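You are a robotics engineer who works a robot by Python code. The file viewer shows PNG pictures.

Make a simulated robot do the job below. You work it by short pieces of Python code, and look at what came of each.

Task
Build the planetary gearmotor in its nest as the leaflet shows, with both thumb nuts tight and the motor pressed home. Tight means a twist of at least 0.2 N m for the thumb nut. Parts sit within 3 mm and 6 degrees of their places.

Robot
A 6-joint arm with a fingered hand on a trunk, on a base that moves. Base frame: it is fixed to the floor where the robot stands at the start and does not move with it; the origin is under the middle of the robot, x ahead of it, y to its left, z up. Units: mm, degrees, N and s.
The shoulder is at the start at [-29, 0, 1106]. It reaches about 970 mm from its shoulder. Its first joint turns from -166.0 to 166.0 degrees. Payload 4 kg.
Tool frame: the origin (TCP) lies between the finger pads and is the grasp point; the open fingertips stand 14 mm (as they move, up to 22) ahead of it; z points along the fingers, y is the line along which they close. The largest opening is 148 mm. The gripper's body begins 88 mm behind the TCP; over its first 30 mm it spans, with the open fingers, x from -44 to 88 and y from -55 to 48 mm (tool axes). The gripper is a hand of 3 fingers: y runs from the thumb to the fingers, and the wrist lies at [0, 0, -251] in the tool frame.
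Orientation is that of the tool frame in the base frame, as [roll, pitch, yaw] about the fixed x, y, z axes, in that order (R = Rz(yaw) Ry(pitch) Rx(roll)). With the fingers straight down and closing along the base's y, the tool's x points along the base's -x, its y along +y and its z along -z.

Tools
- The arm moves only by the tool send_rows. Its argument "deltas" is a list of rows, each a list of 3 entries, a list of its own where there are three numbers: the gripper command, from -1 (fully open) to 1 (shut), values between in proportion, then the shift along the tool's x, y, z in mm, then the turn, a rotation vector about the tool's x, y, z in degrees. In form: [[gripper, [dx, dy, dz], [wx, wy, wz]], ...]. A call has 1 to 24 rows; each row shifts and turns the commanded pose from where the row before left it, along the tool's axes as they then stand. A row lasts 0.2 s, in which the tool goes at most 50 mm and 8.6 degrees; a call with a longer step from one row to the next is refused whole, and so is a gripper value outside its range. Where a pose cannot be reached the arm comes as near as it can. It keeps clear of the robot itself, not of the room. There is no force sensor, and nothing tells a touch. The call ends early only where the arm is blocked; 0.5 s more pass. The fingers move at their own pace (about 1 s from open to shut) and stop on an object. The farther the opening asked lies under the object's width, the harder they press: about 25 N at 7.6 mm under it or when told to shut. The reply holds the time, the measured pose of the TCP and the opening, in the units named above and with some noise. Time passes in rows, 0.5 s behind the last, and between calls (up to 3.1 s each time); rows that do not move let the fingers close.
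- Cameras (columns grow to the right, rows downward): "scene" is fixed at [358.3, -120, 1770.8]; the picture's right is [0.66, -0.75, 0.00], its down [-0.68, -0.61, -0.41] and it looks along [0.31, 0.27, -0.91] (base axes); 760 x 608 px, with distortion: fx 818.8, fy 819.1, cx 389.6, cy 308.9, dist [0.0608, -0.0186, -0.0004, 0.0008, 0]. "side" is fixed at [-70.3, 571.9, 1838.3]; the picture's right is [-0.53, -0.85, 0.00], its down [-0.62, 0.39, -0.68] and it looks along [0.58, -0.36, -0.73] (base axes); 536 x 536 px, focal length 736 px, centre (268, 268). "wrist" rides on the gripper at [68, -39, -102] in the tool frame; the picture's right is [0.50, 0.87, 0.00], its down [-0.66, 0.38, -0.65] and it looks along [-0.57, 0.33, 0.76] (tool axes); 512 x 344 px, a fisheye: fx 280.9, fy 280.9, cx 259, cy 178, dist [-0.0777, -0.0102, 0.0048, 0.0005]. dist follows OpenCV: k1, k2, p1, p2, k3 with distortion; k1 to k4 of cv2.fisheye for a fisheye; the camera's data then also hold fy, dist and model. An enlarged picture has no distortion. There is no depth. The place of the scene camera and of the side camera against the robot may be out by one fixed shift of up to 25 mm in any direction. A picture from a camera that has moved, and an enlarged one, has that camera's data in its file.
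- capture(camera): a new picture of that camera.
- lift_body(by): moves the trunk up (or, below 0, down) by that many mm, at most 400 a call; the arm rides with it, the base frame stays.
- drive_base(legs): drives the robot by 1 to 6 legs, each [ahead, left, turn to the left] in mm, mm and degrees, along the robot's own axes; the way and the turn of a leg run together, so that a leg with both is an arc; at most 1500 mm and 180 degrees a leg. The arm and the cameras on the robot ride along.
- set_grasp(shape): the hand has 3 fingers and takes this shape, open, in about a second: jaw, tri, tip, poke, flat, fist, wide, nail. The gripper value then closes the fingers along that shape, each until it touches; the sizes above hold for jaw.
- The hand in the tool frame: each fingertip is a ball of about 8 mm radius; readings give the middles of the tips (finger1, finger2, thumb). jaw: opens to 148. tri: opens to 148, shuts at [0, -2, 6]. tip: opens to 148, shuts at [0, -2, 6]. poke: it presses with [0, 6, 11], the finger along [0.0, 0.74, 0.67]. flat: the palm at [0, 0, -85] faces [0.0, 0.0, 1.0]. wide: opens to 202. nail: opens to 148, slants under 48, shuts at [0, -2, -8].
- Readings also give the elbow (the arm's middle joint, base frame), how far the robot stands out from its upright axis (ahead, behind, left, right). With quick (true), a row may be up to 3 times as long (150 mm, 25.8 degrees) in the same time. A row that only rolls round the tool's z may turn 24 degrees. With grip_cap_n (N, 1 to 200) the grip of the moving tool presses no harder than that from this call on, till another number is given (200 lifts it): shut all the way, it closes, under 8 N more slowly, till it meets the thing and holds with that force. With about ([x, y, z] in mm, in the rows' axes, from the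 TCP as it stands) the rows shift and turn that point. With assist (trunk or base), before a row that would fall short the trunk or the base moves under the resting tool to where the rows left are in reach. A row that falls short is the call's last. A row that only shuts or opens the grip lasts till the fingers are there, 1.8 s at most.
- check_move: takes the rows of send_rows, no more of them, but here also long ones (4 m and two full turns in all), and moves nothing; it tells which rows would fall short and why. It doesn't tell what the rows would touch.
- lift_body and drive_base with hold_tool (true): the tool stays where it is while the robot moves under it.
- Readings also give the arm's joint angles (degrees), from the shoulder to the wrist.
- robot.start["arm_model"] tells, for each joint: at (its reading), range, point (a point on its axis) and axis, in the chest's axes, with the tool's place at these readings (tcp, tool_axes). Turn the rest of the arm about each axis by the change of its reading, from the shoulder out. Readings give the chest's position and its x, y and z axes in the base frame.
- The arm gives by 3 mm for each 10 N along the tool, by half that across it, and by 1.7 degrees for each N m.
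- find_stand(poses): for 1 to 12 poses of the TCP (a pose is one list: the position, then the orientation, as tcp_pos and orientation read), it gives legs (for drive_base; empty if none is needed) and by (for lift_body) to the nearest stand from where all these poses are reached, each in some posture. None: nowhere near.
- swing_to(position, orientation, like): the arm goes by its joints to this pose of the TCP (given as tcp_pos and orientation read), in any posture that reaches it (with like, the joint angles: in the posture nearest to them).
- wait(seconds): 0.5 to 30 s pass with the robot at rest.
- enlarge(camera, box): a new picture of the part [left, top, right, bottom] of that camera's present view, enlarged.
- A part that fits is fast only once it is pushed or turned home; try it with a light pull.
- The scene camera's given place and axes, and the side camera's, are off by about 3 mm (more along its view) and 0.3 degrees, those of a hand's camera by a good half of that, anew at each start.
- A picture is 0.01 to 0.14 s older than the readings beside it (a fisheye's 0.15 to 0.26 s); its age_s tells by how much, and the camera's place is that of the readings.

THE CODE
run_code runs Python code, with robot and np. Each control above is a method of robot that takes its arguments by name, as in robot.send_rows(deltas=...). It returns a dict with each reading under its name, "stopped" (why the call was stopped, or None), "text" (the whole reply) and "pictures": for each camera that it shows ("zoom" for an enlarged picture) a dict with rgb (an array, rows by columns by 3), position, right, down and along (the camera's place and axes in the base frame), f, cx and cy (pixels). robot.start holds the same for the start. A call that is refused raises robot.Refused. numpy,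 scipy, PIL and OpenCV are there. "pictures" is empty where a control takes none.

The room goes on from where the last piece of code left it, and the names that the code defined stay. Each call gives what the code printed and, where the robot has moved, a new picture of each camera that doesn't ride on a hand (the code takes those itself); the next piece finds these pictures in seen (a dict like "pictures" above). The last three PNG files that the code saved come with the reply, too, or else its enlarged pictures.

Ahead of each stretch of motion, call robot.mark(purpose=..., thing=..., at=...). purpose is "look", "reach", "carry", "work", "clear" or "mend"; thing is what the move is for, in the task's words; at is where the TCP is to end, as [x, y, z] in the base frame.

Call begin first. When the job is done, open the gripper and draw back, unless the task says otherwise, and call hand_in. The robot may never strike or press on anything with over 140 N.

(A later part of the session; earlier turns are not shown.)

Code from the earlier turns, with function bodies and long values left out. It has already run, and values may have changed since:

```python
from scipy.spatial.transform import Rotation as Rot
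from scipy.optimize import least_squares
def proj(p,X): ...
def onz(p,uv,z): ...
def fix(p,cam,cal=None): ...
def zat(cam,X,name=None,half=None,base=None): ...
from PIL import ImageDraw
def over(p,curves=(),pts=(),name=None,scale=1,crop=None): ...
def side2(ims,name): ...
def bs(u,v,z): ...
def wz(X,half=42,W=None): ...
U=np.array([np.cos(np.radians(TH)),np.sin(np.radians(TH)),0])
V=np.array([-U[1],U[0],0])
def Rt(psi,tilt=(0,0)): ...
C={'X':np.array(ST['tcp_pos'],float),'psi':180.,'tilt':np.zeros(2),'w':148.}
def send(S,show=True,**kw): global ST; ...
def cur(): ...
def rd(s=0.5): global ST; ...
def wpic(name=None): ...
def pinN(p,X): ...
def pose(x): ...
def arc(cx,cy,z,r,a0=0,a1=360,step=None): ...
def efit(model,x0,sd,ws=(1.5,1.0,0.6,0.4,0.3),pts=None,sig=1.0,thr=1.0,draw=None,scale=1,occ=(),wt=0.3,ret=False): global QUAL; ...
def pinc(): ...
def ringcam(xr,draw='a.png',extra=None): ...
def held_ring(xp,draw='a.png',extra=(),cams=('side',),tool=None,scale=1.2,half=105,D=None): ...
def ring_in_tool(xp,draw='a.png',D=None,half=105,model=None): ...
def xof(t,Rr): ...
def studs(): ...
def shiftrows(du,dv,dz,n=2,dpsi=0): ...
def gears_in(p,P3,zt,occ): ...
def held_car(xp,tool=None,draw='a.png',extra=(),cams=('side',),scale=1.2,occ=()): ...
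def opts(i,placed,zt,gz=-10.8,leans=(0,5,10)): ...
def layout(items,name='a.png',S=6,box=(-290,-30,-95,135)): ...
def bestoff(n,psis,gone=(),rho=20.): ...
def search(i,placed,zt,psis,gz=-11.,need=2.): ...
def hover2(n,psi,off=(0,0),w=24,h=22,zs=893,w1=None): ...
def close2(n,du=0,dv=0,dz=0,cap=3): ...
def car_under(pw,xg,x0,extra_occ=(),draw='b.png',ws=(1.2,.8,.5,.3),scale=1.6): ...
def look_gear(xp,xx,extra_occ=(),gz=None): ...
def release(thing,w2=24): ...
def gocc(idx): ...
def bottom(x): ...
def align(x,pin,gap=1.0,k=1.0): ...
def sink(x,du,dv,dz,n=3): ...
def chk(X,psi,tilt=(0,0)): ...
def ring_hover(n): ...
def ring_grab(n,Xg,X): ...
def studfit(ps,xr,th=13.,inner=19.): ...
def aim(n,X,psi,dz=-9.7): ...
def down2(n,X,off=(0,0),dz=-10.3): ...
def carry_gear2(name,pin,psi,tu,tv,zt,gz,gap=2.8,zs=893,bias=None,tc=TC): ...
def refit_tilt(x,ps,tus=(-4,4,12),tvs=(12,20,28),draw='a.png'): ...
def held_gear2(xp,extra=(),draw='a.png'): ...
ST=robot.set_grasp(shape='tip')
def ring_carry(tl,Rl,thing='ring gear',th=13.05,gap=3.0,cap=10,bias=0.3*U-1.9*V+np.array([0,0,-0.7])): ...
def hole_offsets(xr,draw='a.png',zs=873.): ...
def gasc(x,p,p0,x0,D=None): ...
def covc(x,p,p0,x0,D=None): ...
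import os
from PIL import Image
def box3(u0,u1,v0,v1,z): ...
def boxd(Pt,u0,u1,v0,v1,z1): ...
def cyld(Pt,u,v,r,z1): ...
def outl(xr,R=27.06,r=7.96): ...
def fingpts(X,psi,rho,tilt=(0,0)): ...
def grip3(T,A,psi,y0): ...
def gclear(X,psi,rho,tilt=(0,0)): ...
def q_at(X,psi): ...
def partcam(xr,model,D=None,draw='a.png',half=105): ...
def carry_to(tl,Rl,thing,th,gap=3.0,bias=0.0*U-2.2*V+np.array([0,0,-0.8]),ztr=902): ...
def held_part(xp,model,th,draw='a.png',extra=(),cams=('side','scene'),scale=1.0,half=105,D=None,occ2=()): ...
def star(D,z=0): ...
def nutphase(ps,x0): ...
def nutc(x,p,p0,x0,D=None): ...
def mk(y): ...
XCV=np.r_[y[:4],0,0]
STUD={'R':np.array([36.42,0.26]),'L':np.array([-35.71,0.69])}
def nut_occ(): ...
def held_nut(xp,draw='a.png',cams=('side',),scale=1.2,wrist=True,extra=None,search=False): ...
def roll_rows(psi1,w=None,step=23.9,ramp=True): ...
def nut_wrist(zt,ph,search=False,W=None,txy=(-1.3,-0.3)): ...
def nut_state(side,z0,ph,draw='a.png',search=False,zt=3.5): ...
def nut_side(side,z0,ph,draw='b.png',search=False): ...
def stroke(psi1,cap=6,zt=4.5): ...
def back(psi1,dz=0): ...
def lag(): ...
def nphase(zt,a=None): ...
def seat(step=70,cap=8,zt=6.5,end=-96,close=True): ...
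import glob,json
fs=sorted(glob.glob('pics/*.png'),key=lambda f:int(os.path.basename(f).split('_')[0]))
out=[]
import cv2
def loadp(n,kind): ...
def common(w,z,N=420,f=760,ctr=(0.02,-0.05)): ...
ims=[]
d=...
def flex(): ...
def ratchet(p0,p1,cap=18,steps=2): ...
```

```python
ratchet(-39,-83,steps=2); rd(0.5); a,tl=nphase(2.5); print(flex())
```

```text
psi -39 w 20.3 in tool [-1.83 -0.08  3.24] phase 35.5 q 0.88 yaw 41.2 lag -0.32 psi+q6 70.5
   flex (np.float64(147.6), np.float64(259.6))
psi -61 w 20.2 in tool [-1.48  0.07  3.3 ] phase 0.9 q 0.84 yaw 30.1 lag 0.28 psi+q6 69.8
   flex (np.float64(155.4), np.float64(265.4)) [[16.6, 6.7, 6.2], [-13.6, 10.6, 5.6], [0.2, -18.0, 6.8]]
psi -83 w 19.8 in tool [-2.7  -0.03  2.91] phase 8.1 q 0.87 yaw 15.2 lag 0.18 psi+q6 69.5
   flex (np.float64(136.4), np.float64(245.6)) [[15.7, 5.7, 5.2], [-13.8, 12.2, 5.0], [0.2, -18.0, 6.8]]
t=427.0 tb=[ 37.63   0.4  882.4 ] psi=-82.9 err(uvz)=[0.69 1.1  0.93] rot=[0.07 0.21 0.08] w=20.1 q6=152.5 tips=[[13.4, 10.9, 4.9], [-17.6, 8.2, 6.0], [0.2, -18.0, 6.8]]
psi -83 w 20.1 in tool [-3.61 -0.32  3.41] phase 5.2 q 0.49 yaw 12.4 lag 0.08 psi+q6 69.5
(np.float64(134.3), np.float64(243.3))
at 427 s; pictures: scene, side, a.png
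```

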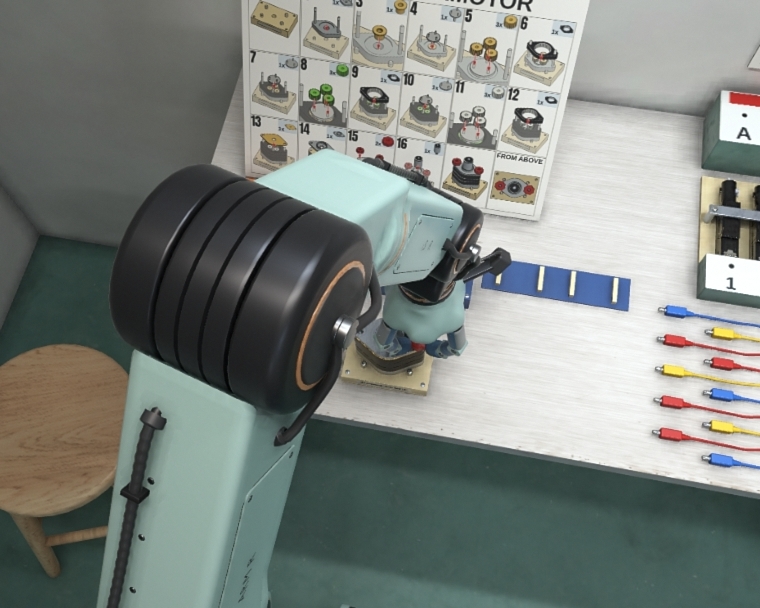

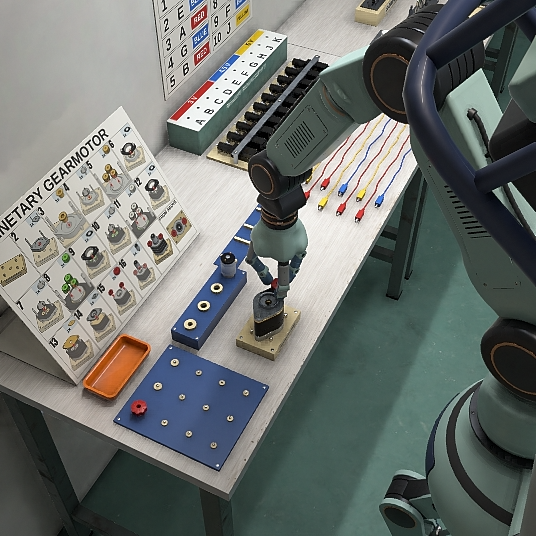

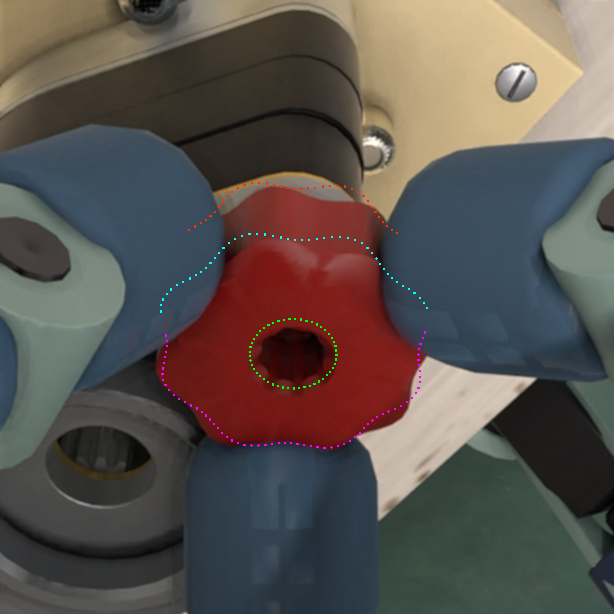

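```python
W,P0,pn,xw,tl,q=nut_wrist(2.9,0,True,txy=(-3.0,0.2)); print(tl,q,xw[3]%45); over(pn,nutc(xw,pn,pn,xw),scale=1.2,name='a.png')
x=nut_side('R',877.8,10,search=True)
p=fix(zat('side',bs(10,0,850),half=40),'side'); q_=fix(zat('scene',bs(10,0,850),half=50),'scene')
side2([over(p,covc(XCV,p,p,XCV)+studs(),scale=1.4),over(q_,covc(XCV,q_,q_,XCV)+studs(),scale=1.4)],'c.png')
```

```text
[-4.18 -0.1   3.02] 0.81 1.6685227812126187
side [ 36.42  -0.05 878.     1.75  -0.05  -0.14] [(55, 0.98)]
at 427 s; pictures: a.png, b.png, c.png
```

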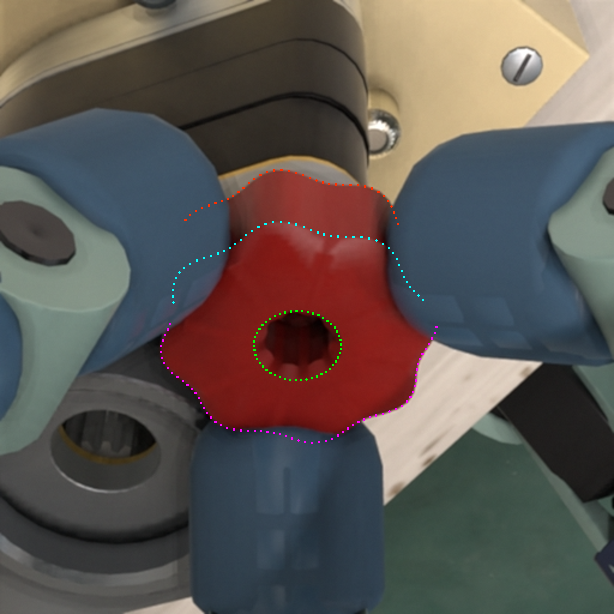

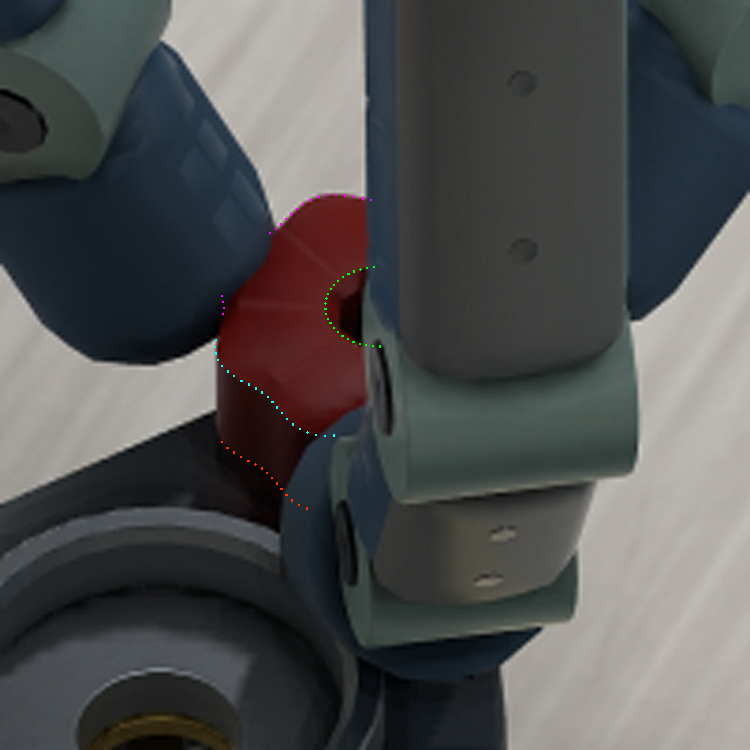

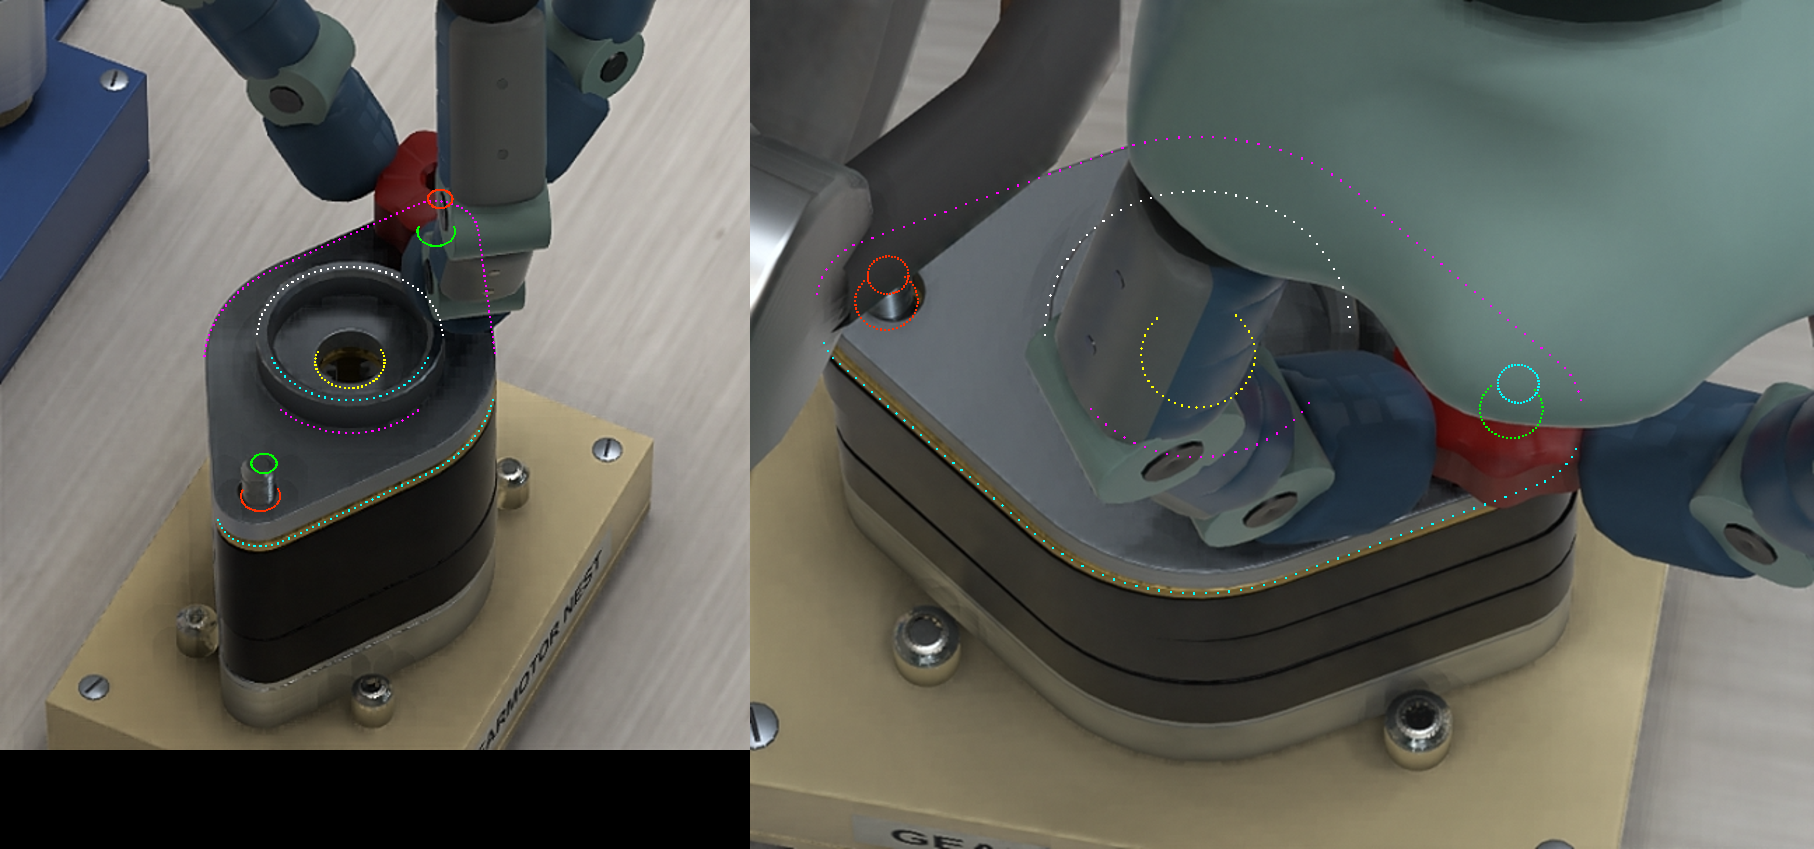

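```python
def snap():
    W=wpic(); P0=fix(W,'wrist'); Z=[]
    for (u,v) in ((130,50),(215,42),(300,42),(385,50),(260,300),(90,250),(430,250),(60,130),(450,130)):
        Z.append(robot.enlarge(camera='wrist',box=[u-42,v-42,u+42,v+42])['pictures']['zoom'])
    S=[robot.enlarge(camera='scene',box=b)['pictures']['zoom'] for b in SBOX]
    return dict(W=W,Z=Z,S=S,st=dict(ST))
pS=fix(robot.start['pictures']['scene'],'scene'); u,v=proj(pS,C['X']+[0,0,105]); SBOX=[[int(u-95),int(v-76),int(u+95),int(v+76)]]
A=snap()
side2([Image.fromarray(z['rgb']).resize((380,380)) for z in A['Z'][:5]],'a.png'); side2([Image.fromarray(z['rgb']).resize((380,380)) for z in A['Z'][5:]],'b.png'); Image.fromarray(A['S'][0]['rgb']).save('c.png')
```

```text
at 427 s; pictures: a.png, b.png, c.png
```

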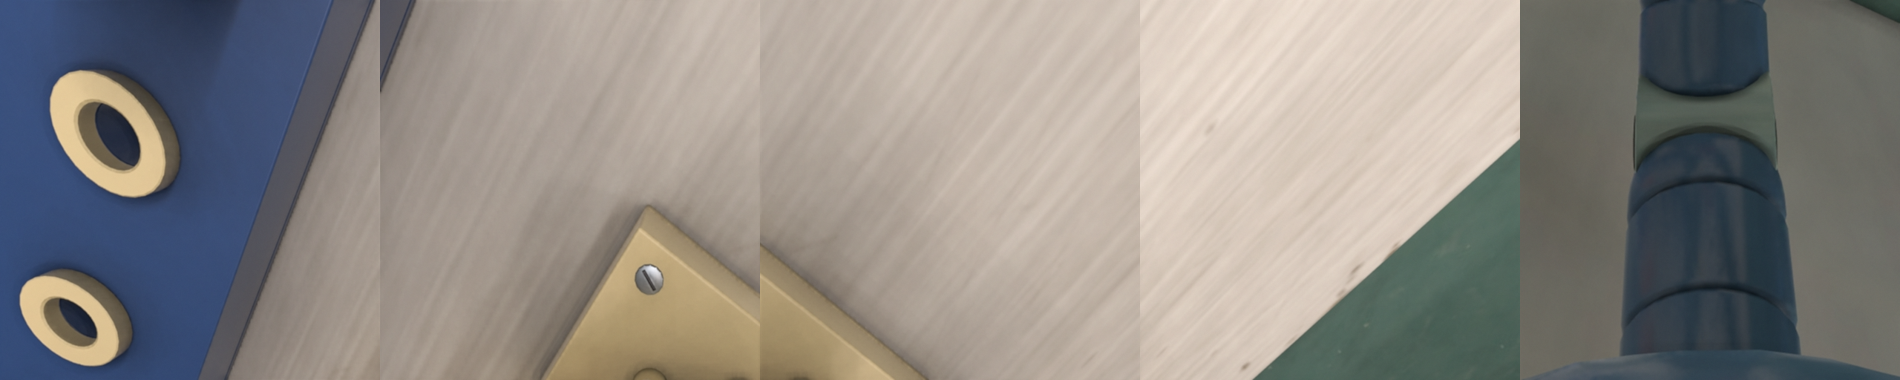

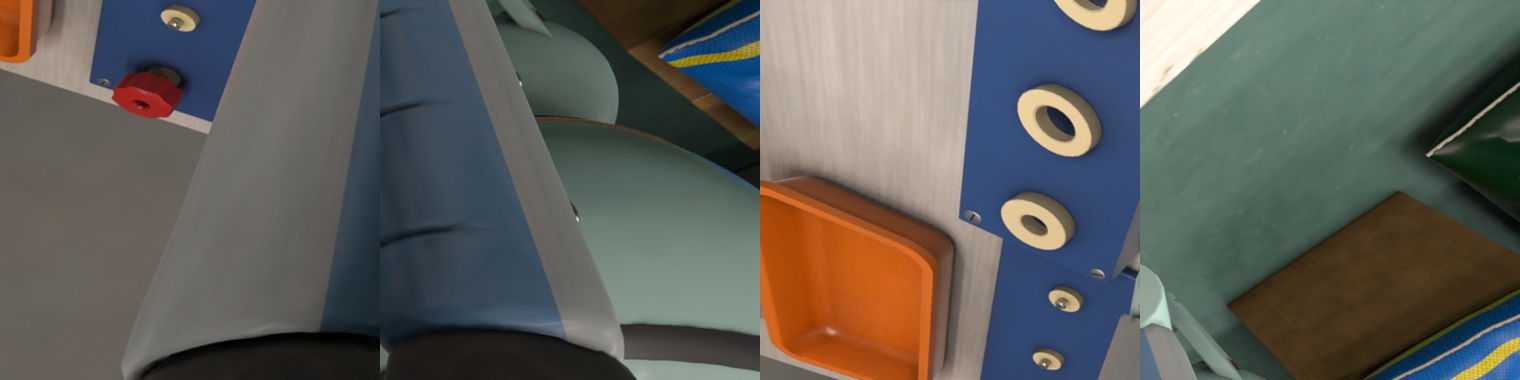

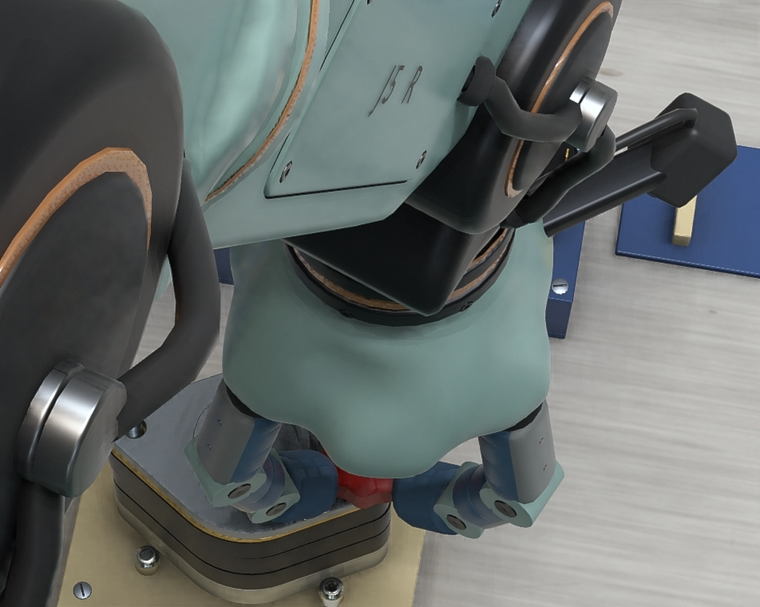

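```python
s=cur(); s[6]=29; send([s]); rd(0.5); B=snap()
def posechange(A,B,use=None,draw='a.png'):
    use=use or {0:812,1:795,3:781,5:795,7:800,8:60}
    Pw=[];UV=[];ims=[]
    for k,zz in use.items():
        a,b=A['Z'][k],B['Z'][k]; ga,gb=[cv2.cvtColor(p['rgb'],cv2.COLOR_RGB2GRAY) for p in(a,b)]
        nz=lambda g:np.clip(128+(cv2.GaussianBlur(g.astype('float32'),(0,0),1.2)/(cv2.GaussianBlur(g.astype('float32'),(0,0),14)+8)-.9)*150,0,255).astype('uint8')
        ga,gb=nz(ga),nz(gb); p0=cv2.goodFeaturesToTrack(ga,30,0.08,18,blockSize=11)
        if p0 is None: continue
        p1,st,_=cv2.calcOpticalFlowPyrLK(ga,gb,p0,None,winSize=(35,35),maxLevel=3); p2,_,_=cv2.calcOpticalFlowPyrLK(gb,ga,p1,None,winSize=(35,35),maxLevel=3)
        ok=(st[:,0]==1)&(np.linalg.norm(p2-p0,axis=2)[:,0]<0.3)&(np.abs(p0[:,0]-256).max(1)<235)
        for u0,u1 in zip(p0[ok,0],p1[ok,0]):
            Pw.append((a,onz(a,u0.astype(float),zz))); UV.append(u1)
    X0=np.array(A['st']['tcp_pos']); UV=np.array(UV)
    def f(d):
        Rd=Rot.from_rotvec(np.radians(d[3:])).as_matrix()
        return np.concatenate([pinN(a,(Rd.T@(Xw-X0-d[:3])+X0)[None])[0] for a,Xw in Pw])-UV.ravel()
    s=least_squares(f,np.zeros(6),loss='soft_l1',f_scale=0.3); s=least_squares(f,s.x,loss='cauchy',f_scale=0.25); d=s.x
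    print('n',len(UV),'median res %.2f'%np.median(np.abs(f(d))),'shift uvz',np.array([d[:3]@U,d[:3]@V,d[2]]),'rot uvz',np.array([d[3:]@U,d[3:]@V,d[5]]),'=> twist %.2f N m'%(-d[5]/1.7)); return d
d=posechange(A,B)
x=nut_side('R',877.8,1.7)
```

```text
t=428.3 tb=[ 36.31  -0.44 882.8 ] psi=-82.9 err(uvz)=[-0.64  0.26  1.33] rot=[-0.01  0.1   0.08] w=28.1 q6=152.7 tips=[[17.7, 11.9, 5.0], [-20.1, 10.8, 5.5], [-0.3, -20.8, 6.1]]
t=428.8 tb=[ 36.57  -0.59 883.1 ] psi=-82.9 err(uvz)=[-0.38  0.11  1.63] rot=[-0.01  0.1   0.08] w=27.7 q6=152.7 tips=[[17.7, 11.9, 5.0], [-20.1, 10.8, 5.5], [-0.3, -20.8, 6.1]]
n 57 median res 0.09 shift uvz [-0.62 -0.33  0.14] rot uvz [-0.02 -0.04 -0.06] => twist 0.04 N m
side [ 36.42  -0.58 878.03   1.88  -0.12   0.11] [(64, 0.91)]
at 429 s; pictures: scene, side, b.png
```

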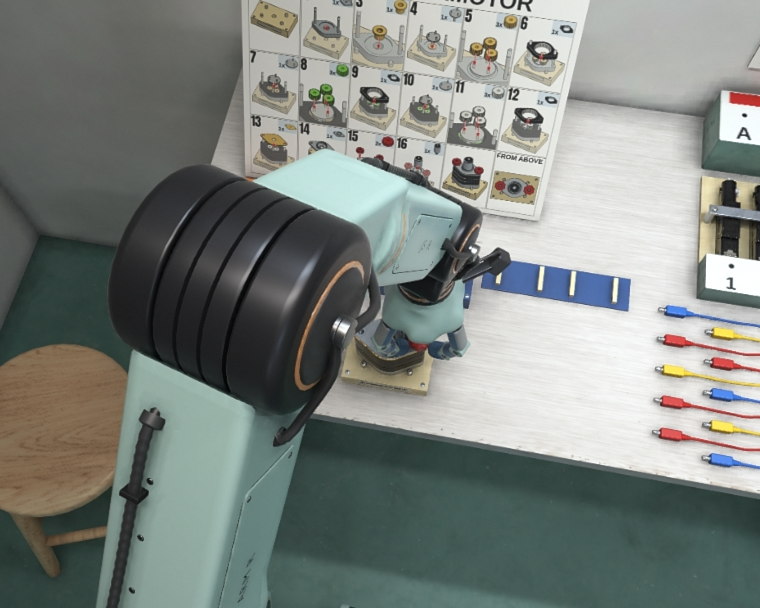

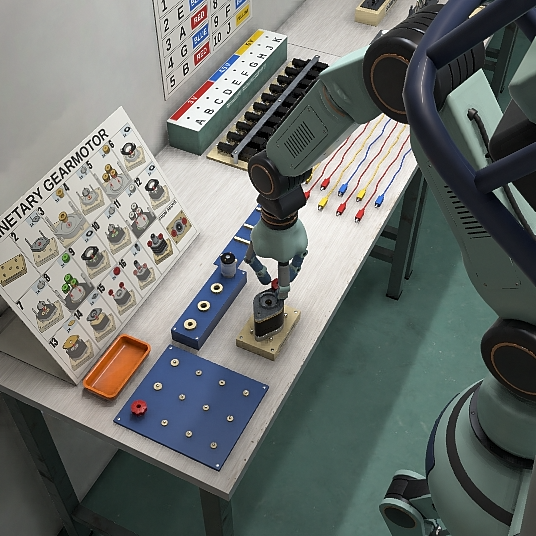

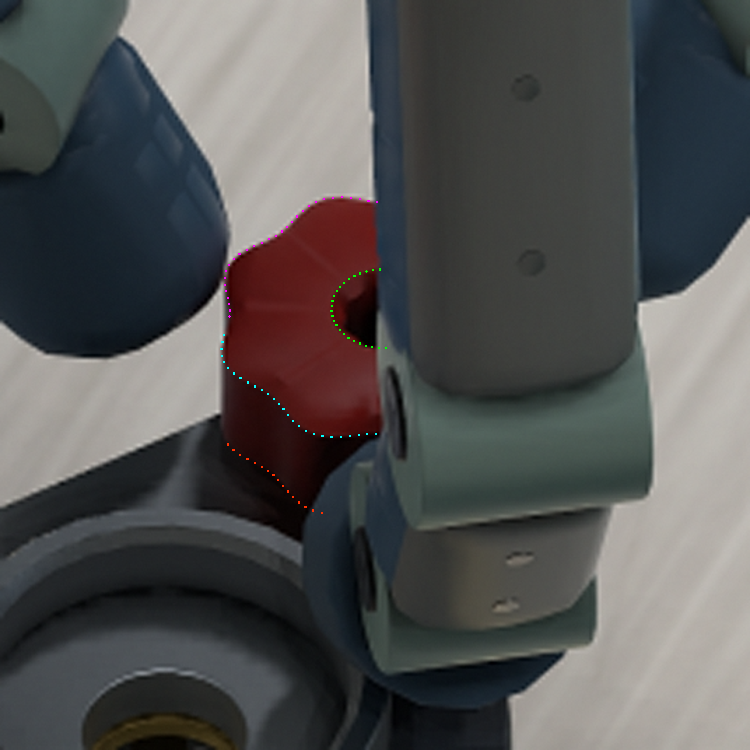

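```python
def tighten(p0,p1,cap=24,txy=(-1.5,0)):
    send(roll_rows(p0,ramp=False),show=False)
    s=cur(); s[6]=0; send([s],grip_cap_n=cap,show=False); a,tl=nphase(3.)
    send(roll_rows(p1,step=6.5,ramp=False)); A=snap(); a,tl=nphase(tl[2]); print('   flex',flex())
    return A
A=tighten(-40,-76)
```

```text
psi -40 w 22.1 in tool [-2.03  0.64  3.86] phase 42.2 q 0.87 yaw 2.2 lag -0.02 psi+q6 70.3
t=433.6 tb=[ 33.31   0.21 881.9 ] psi=-75.8 err(uvz)=[-3.64  0.91  0.43] rot=[0.19 0.05 0.18] w=22.3 q6=145.7 tips=[[18.0, 6.0, 4.8], [-13.6, 10.7, 6.5], [0.1, -15.9, 5.0]]
psi -76 w 22.3 in tool [-1.99  0.76  3.49] phase 8.6 q 0.85 yaw 23.0 lag 0.18 psi+q6 69.7
   flex (np.float64(144.5), np.float64(253.9))
at 435 s; pictures: scene, side, a.png
```

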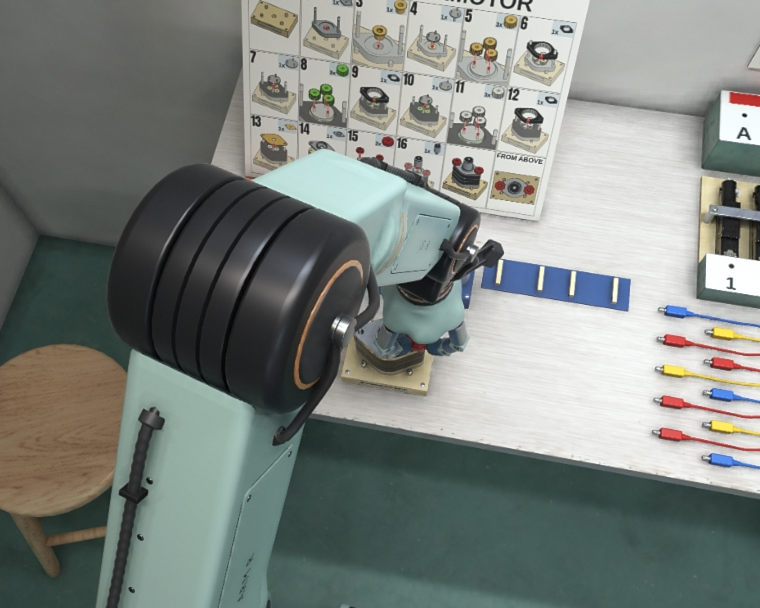

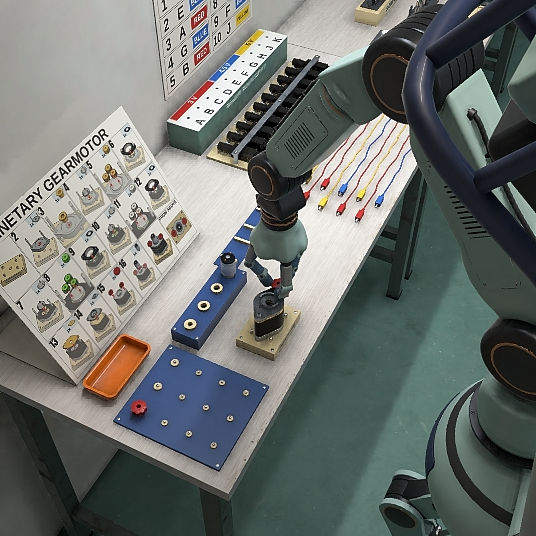

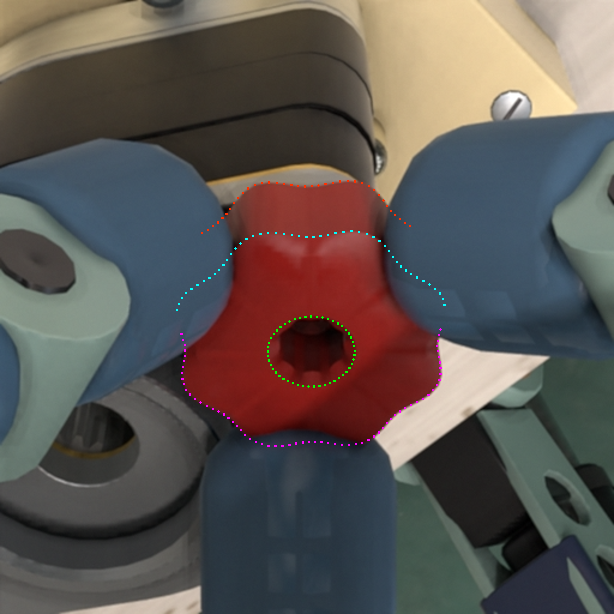

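```python
A2=snap(); a,tl=nphase(3.5)
s=cur(); s[6]=29; send([s]); rd(0.5); B=snap()
USE={0:812,1:795,3:781,5:795,7:800,8:60}
d=posechange(A,B); d=posechange(A2,B)
x=nut_side('R',877.8,23)
side2([Image.fromarray(z['rgb']).resize((316,316)) for k,z in enumerate(A2['Z']) if k in USE],'a.png')
```

```text
psi -76 w 22.3 in tool [-2.    0.77  3.52] phase 8.7 q 0.85 yaw 23.1 lag 0.18 psi+q6 69.7
t=436.1 tb=[ 35.02  -0.82 881.3 ] psi=-75.9 err(uvz)=[-1.92 -0.13 -0.17] rot=[0.19 0.05 0.08] w=29.8 q6=145.9 tips=[[16.8, 12.2, 5.3], [-20.2, 8.4, 5.0], [0.3, -19.9, 6.1]]
t=436.6 tb=[ 35.11  -0.88 881.5 ] psi=-75.9 err(uvz)=[-1.84 -0.18  0.03] rot=[0.19 0.05 0.08] w=28.8 q6=145.8 tips=[[16.8, 12.2, 5.3], [-20.2, 8.4, 5.0], [0.0, -18.9, 5.3]]
n 61 median res 0.26 shift uvz [ 0.03 -0.4  -0.26] rot uvz [-0.13  0.18 -0.26] => twist 0.16 N m
n 62 median res 0.12 shift uvz [-0.46 -0.73 -0.07] rot uvz [-0.08  0.09 -0.3 ] => twist 0.18 N m
side [ 36.42  -0.67 877.83  15.26  -0.09   0.25] [(104, 0.91)]
at 437 s; pictures: scene, side, b.png, a.png
```

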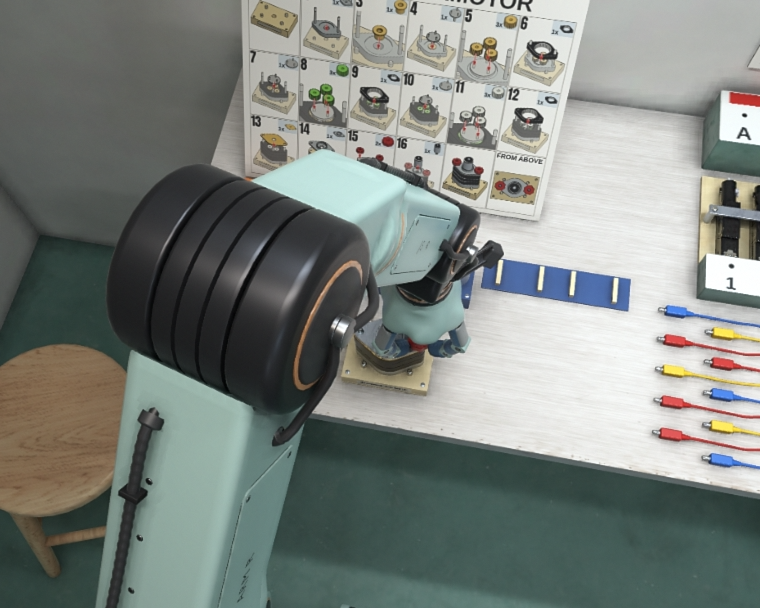

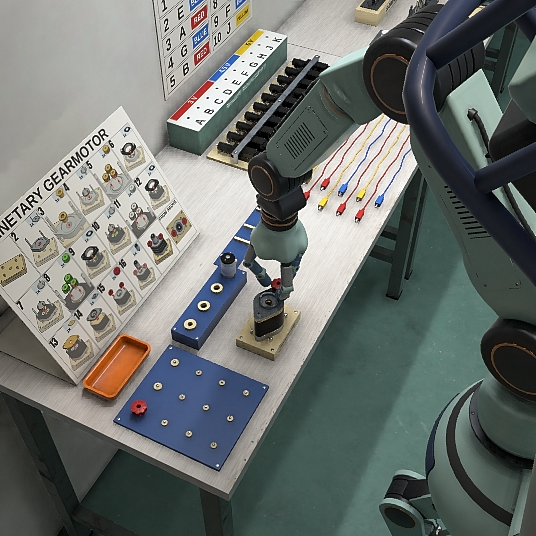

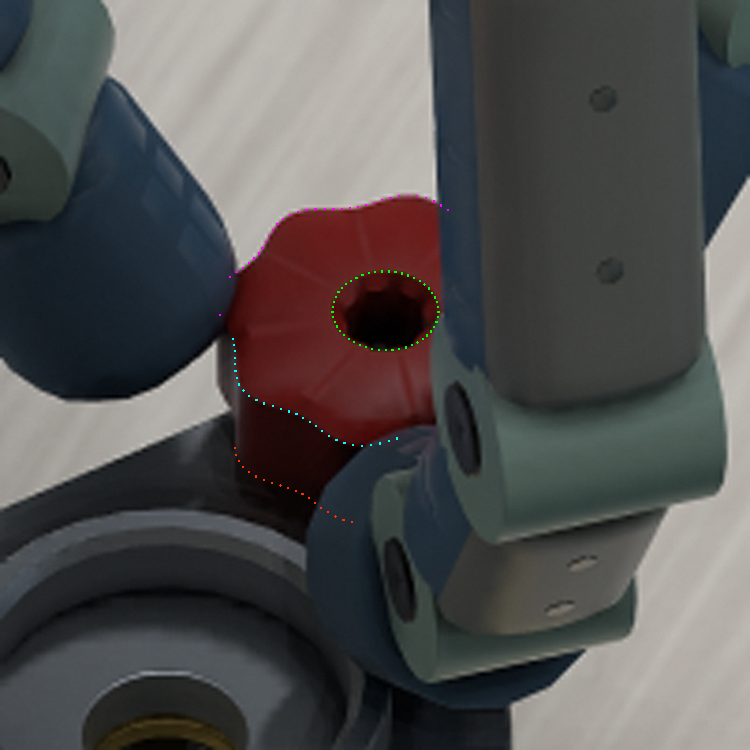

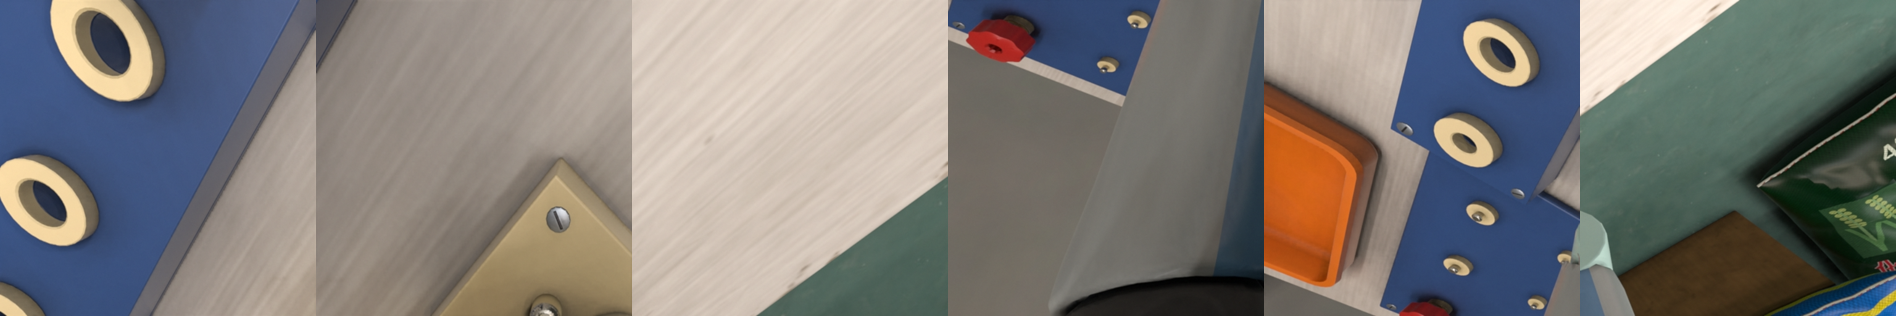

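```python
def tighten(side,p0,p1,cap=24,use=None,wopen=33):
    send(roll_rows(p0,w=wopen,ramp=False),show=False)
    s=cur(); s[6]=0; send([s],grip_cap_n=cap,show=False); a,tl=nphase(3.); y0=(a+C['psi'])
    send(roll_rows(p1,step=6.5,ramp=False),show=False); rd(1.0); A=snap()
    W,P0,pn,xw,tl,q=nut_wrist(3.3,0,True,txy=(-2.3,0.4)); print('loaded: nut yaw %.1f'%(xw[3]%45),tl,q,'turned %.1f'%((y0-xw[3])%45)); over(pn,nutc(xw,pn,pn,xw),scale=1.2,name='a.png')
    return A,xw[3]%45
A,yw=tighten('R',-40,-82)
A2=snap()
s=cur(); s[6]=33; send([s]); rd(0.5); B=snap()
d=posechange(A,B); d=posechange(A2,B)
x=nut_side('R',877.8,yw,search=True)
```

```text
psi -40 w 22.1 in tool [-1.84  0.1   2.36] phase 11.0 q 0.83 yaw 15.6 lag -0.32 psi+q6 70.3
t=445.5 tb=[ 35.3   -0.76 881.9 ] psi=-82.0 err(uvz)=[-1.65 -0.06  0.43] rot=[-0.01  0.1  -0.02] w=21.3 q6=151.9 tips=[[14.2, 9.0, 4.5], [-17.1, 9.0, 6.3], [0.5, -16.4, 5.0]]
loaded: nut yaw 29.6 [-3.36  0.77  2.32] 0.86 turned 31.4
t=447.0 tb=[ 34.63  -0.7  881.7 ] psi=-82.2 err(uvz)=[-2.32 -0.    0.23] rot=[ 0.1   0.01 -0.22] w=32.9 q6=152.2 tips=[[20.0, 13.2, 6.0], [-23.5, 11.7, 5.6], [0.6, -21.4, 4.8]]
t=447.5 tb=[ 34.52  -0.87 882.  ] psi=-82.2 err(uvz)=[-2.42 -0.18  0.53] rot=[ 0.1   0.01 -0.22] w=31.7 q6=152.2 tips=[[20.0, 13.2, 6.0], [-21.7, 12.6, 6.0], [0.6, -21.4, 4.8]]
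n 59 median res 0.14 shift uvz [-0.77 -0.67  0.46] rot uvz [-0.03  0.   -0.25] => twist 0.15 N m
n 60 median res 0.14 shift uvz [-0.77 -0.66  0.45] rot uvz [-0.03  0.   -0.25] => twist 0.15 N m
side [ 36.42  -0.13 878.    74.67  -0.16   0.13] [(84, 0.95)]
at 448 s; pictures: scene, side, a.png, b.png
```

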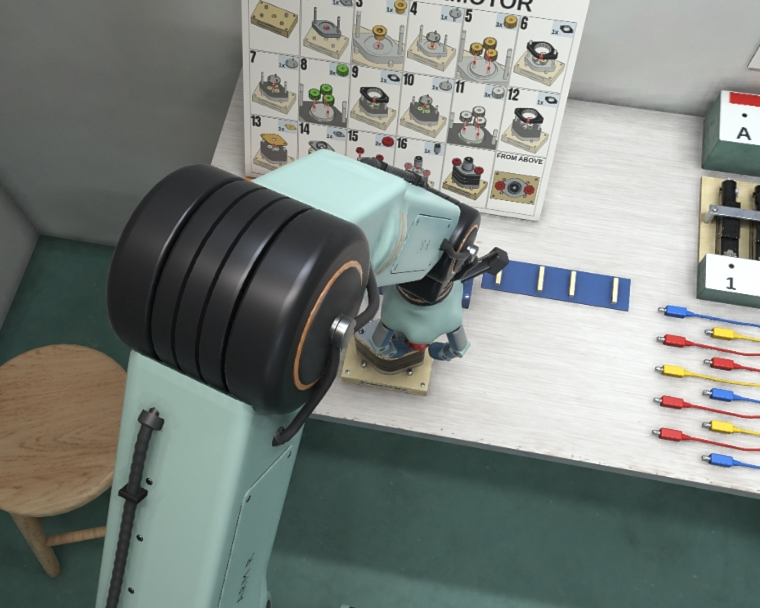

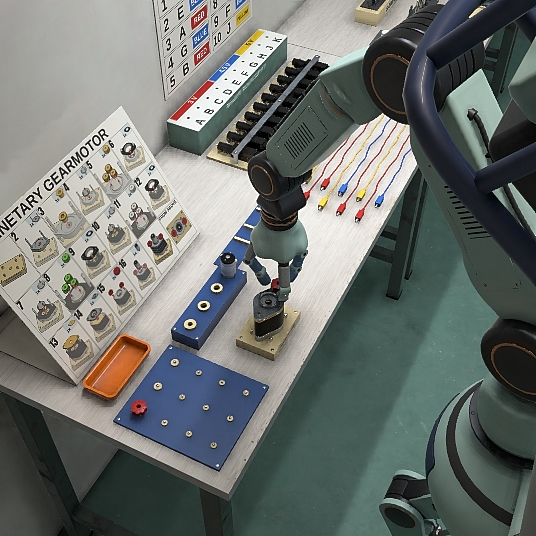

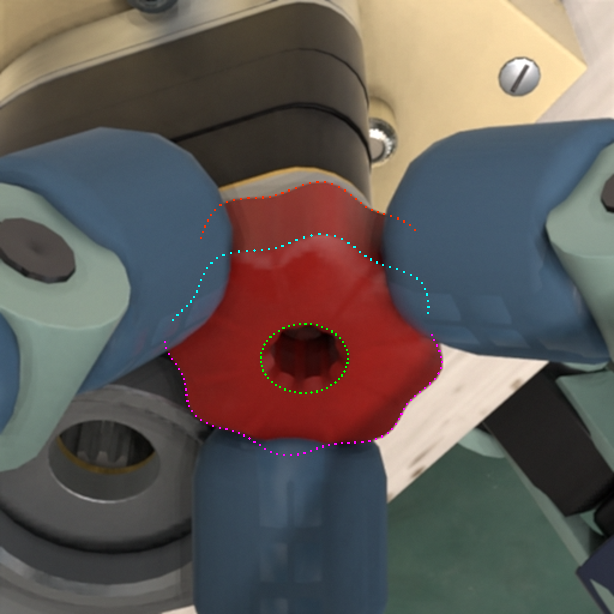

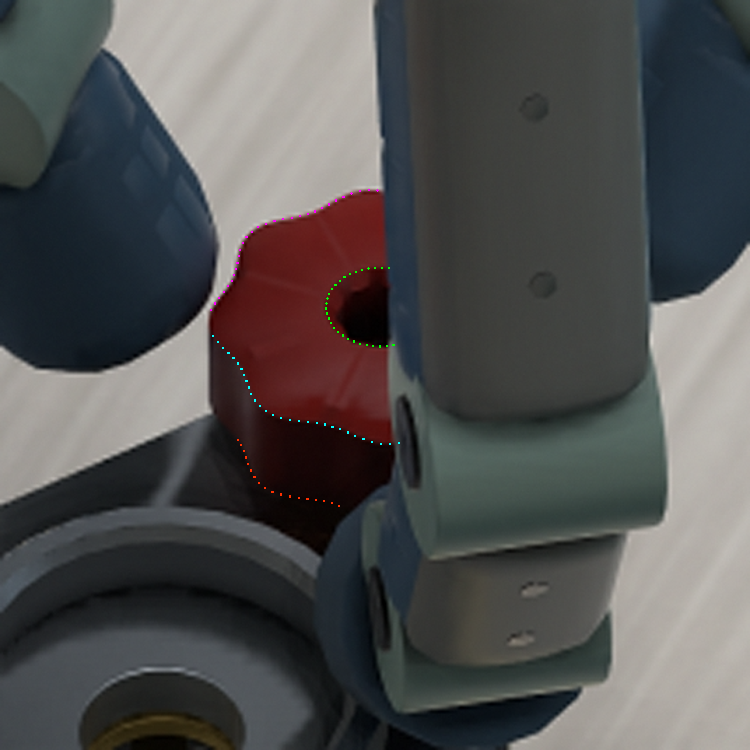

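```python
fs=sorted(glob.glob('pics/*_zoom.png'),key=lambda f:int(os.path.basename(f).split('_')[0]))
cand=[int(os.path.basename(f).split('_')[0]) for f in fs[-170:] if abs(json.load(open(f[:-4]+'.json'))['f']-11781)<30]; print(cand)
def nut_vs_cover(p,side='R',z0=878.):
    sx=STUD[side]; best=None
    for ph in np.arange(0,45,7.5):
        xs=np.r_[sx,z0,ph,0,0]
        x=efit(lambda x:[(p,nutc(x,p,p,xs))],xs,[.02,.5,2,6,.1,.1],ws=(1.2,.8,.5,.3))
        if best is None or QUAL[0][1]>best[0]: best=(QUAL[0][1],x)
    x=best[1]
    def cm(y): 
        T=pose(np.r_[y[:2],864.04,0]); return [(p,[T(arc(0,0,7.01,17.18,-10,110)),T(arc(0,0,7.01,15.23,-10,110)),T(arc(0,0,0,6.44,-40,100))])]
    y=efit(cm,XCV[:2],[1,1],ws=(1.,.6,.4,.3))
    return x,y,best[0],QUAL
for n in cand:
    p=fix(loadp(n,'zoom'),'side'); 
    try:
        x,y,q,Q=nut_vs_cover(p,z0=878. if n>1825 else 879.5); dv=np.array([0.866,0.5]); k=0.73/0.68
        print(n,'nut v %.2f z %.2f yaw %.1f q %.2f'%(x[1],x[2],x[3]%45,q),'cover',y,Q,'z rel %.2f'%(x[2]+k*((x[:2]-STUD['R'])@dv-(y-XCV[:2])@dv)))
    except Exception as e: print(n,e)
```

```text
[1733, 1777, 1791, 1802, 1831, 1894, 1921, 1970, 2015]
1733 nut v 0.75 z 878.61 yaw 35.8 q 0.52 cover [-0.21  1.16] [(42, 0.6)] z rel 878.71
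1777 nut v 0.56 z 880.35 yaw 23.5 q 0.80 cover [-0.13  1.06] [(56, 0.64)] z rel 880.34
1791 nut v 0.42 z 879.48 yaw 5.4 q 0.82 cover [-0.15  0.58] [(57, 0.54)] z rel 879.67
1802 nut v -0.39 z 878.70 yaw 30.8 q 0.86 cover [0.17 0.9 ] [(57, 0.54)] z rel 877.97
1831 nut v -0.50 z 878.10 yaw 25.7 q 0.94 cover [-0.57  1.09] [(57, 0.61)] z rel 877.90
1894 nut v -0.05 z 877.96 yaw 1.4 q 0.54 cover [-0.72  0.56] [(58, 0.76)] z rel 878.44
1921 nut v -0.59 z 878.02 yaw 2.3 q 0.65 cover [-0.62  0.29] [(59, 0.76)] z rel 878.25
1970 nut v -0.70 z 877.82 yaw 15.4 q 0.70 cover [1.05 1.  ] [(59, 0.78)] z rel 876.06
2015 nut v -0.14 z 878.00 yaw 29.7 q 0.62 cover [-0.54  0.47] [(58, 0.72)] z rel 878.31
at 448 s; pictures: none, as the robot has not moved
```

```python
def tighten(side,p0,p1,cap=24,extra=7,wopen=33):
    send(roll_rows(p0,w=wopen,ramp=False),show=False)
    s=cur(); s[6]=0; send([s],grip_cap_n=cap,show=False); a,tl=nphase(3.); y0=(a+C['psi'])
    send(roll_rows(p1+extra,step=6.5,ramp=False),show=False); rd(1.0)
    W,P0,pn,xw,tl,q=nut_wrist(3.3,0,True,txy=(-2.3,0.4)); print('stroke: nut yaw %.1f'%(xw[3]%45),tl,q,'turned %.1f'%((y0-xw[3]+5)%45-5)); y0=xw[3]
    send(roll_rows(p1,step=3.6,ramp=False),show=False); rd(0.6); A=snap()
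    W,P0,pn,xw,tl,q=nut_wrist(3.3,0,True,txy=tl[:2]); print('extra: nut yaw %.1f'%(xw[3]%45),tl,q,'turned %.1f'%((y0-xw[3]+5)%45-5)); over(pn,nutc(xw,pn,pn,xw),scale=1.2,name='a.png')
    return A,xw[3]%45
A,yw=tighten('R',-39,-82)
A2=snap()
s=cur(); s[6]=33; send([s]); rd(0.5); B=snap()
d=posechange(A,B); d=posechange(A2,B)
x=nut_side('R',877.8,yw,search=True)
```

```text
psi -39 w 21.0 in tool [-1.9  -0.24  2.52] phase 25.7 q 0.83 yaw 31.3 lag -0.32 psi+q6 70.6
t=455.0 tb=[ 33.99  -0.78 882.8 ] psi=-74.6 err(uvz)=[-2.95 -0.09  1.33] rot=[0.04 0.22 0.38] w=19.5 q6=144.5 tips=[[-7.6, 14.0, -5.2], [-12.8, -4.0, 0.1], [0.3, -11.0, 2.2]]
stroke: nut yaw 33.8 [-2.44 -0.45  2.95] 0.57 turned -2.1
t=460.2 tb=[ 33.56   1.58 888.6 ] psi=-82.0 err(uvz)=[-3.39  2.28  7.13] rot=[ 0.21 -0.07 -0.02] w=4.3 q6=152.1 tips=[[-0.6, 2.4, 0.8], [-10.7, 2.4, 5.5], [0.0, -12.0, 7.0]]
extra: nut yaw 8.0 [-3.7   0.03  2.15] 0.33 turned 25.8
t=469.6 tb=[ 36.63  -0.87 882.  ] psi=-82.0 err(uvz)=[-0.31 -0.17  0.53] rot=[ 0.1   0.01 -0.02] w=33.1 q6=152.2 tips=[[21.1, 12.3, 5.8], [-20.8, 12.5, 6.5], [-0.9, -24.3, 6.5]]
t=470.1 tb=[ 36.58  -0.95 882.1 ] psi=-82.0 err(uvz)=[-0.36 -0.25  0.63] rot=[ 0.1   0.01 -0.02] w=33.1 q6=152.2 tips=[[21.1, 12.3, 5.8], [-20.8, 12.5, 6.5], [-0.9, -24.3, 6.5]]
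n 44 median res 0.45 shift uvz [ 1.59 -1.75 -6.65] rot uvz [-0.26 -0.11 -0.01] => twist 0.01 N m
n 51 median res 0.41 shift uvz [ 1.66 -1.22 -6.32] rot uvz [-0.3  -0.06  0.01] => twist -0.01 N m
side [ 36.42   0.04 877.55  30.77  -0.13   0.09] [(93, 0.95)]
at 470 s; pictures: scene, side, a.png, b.png
```

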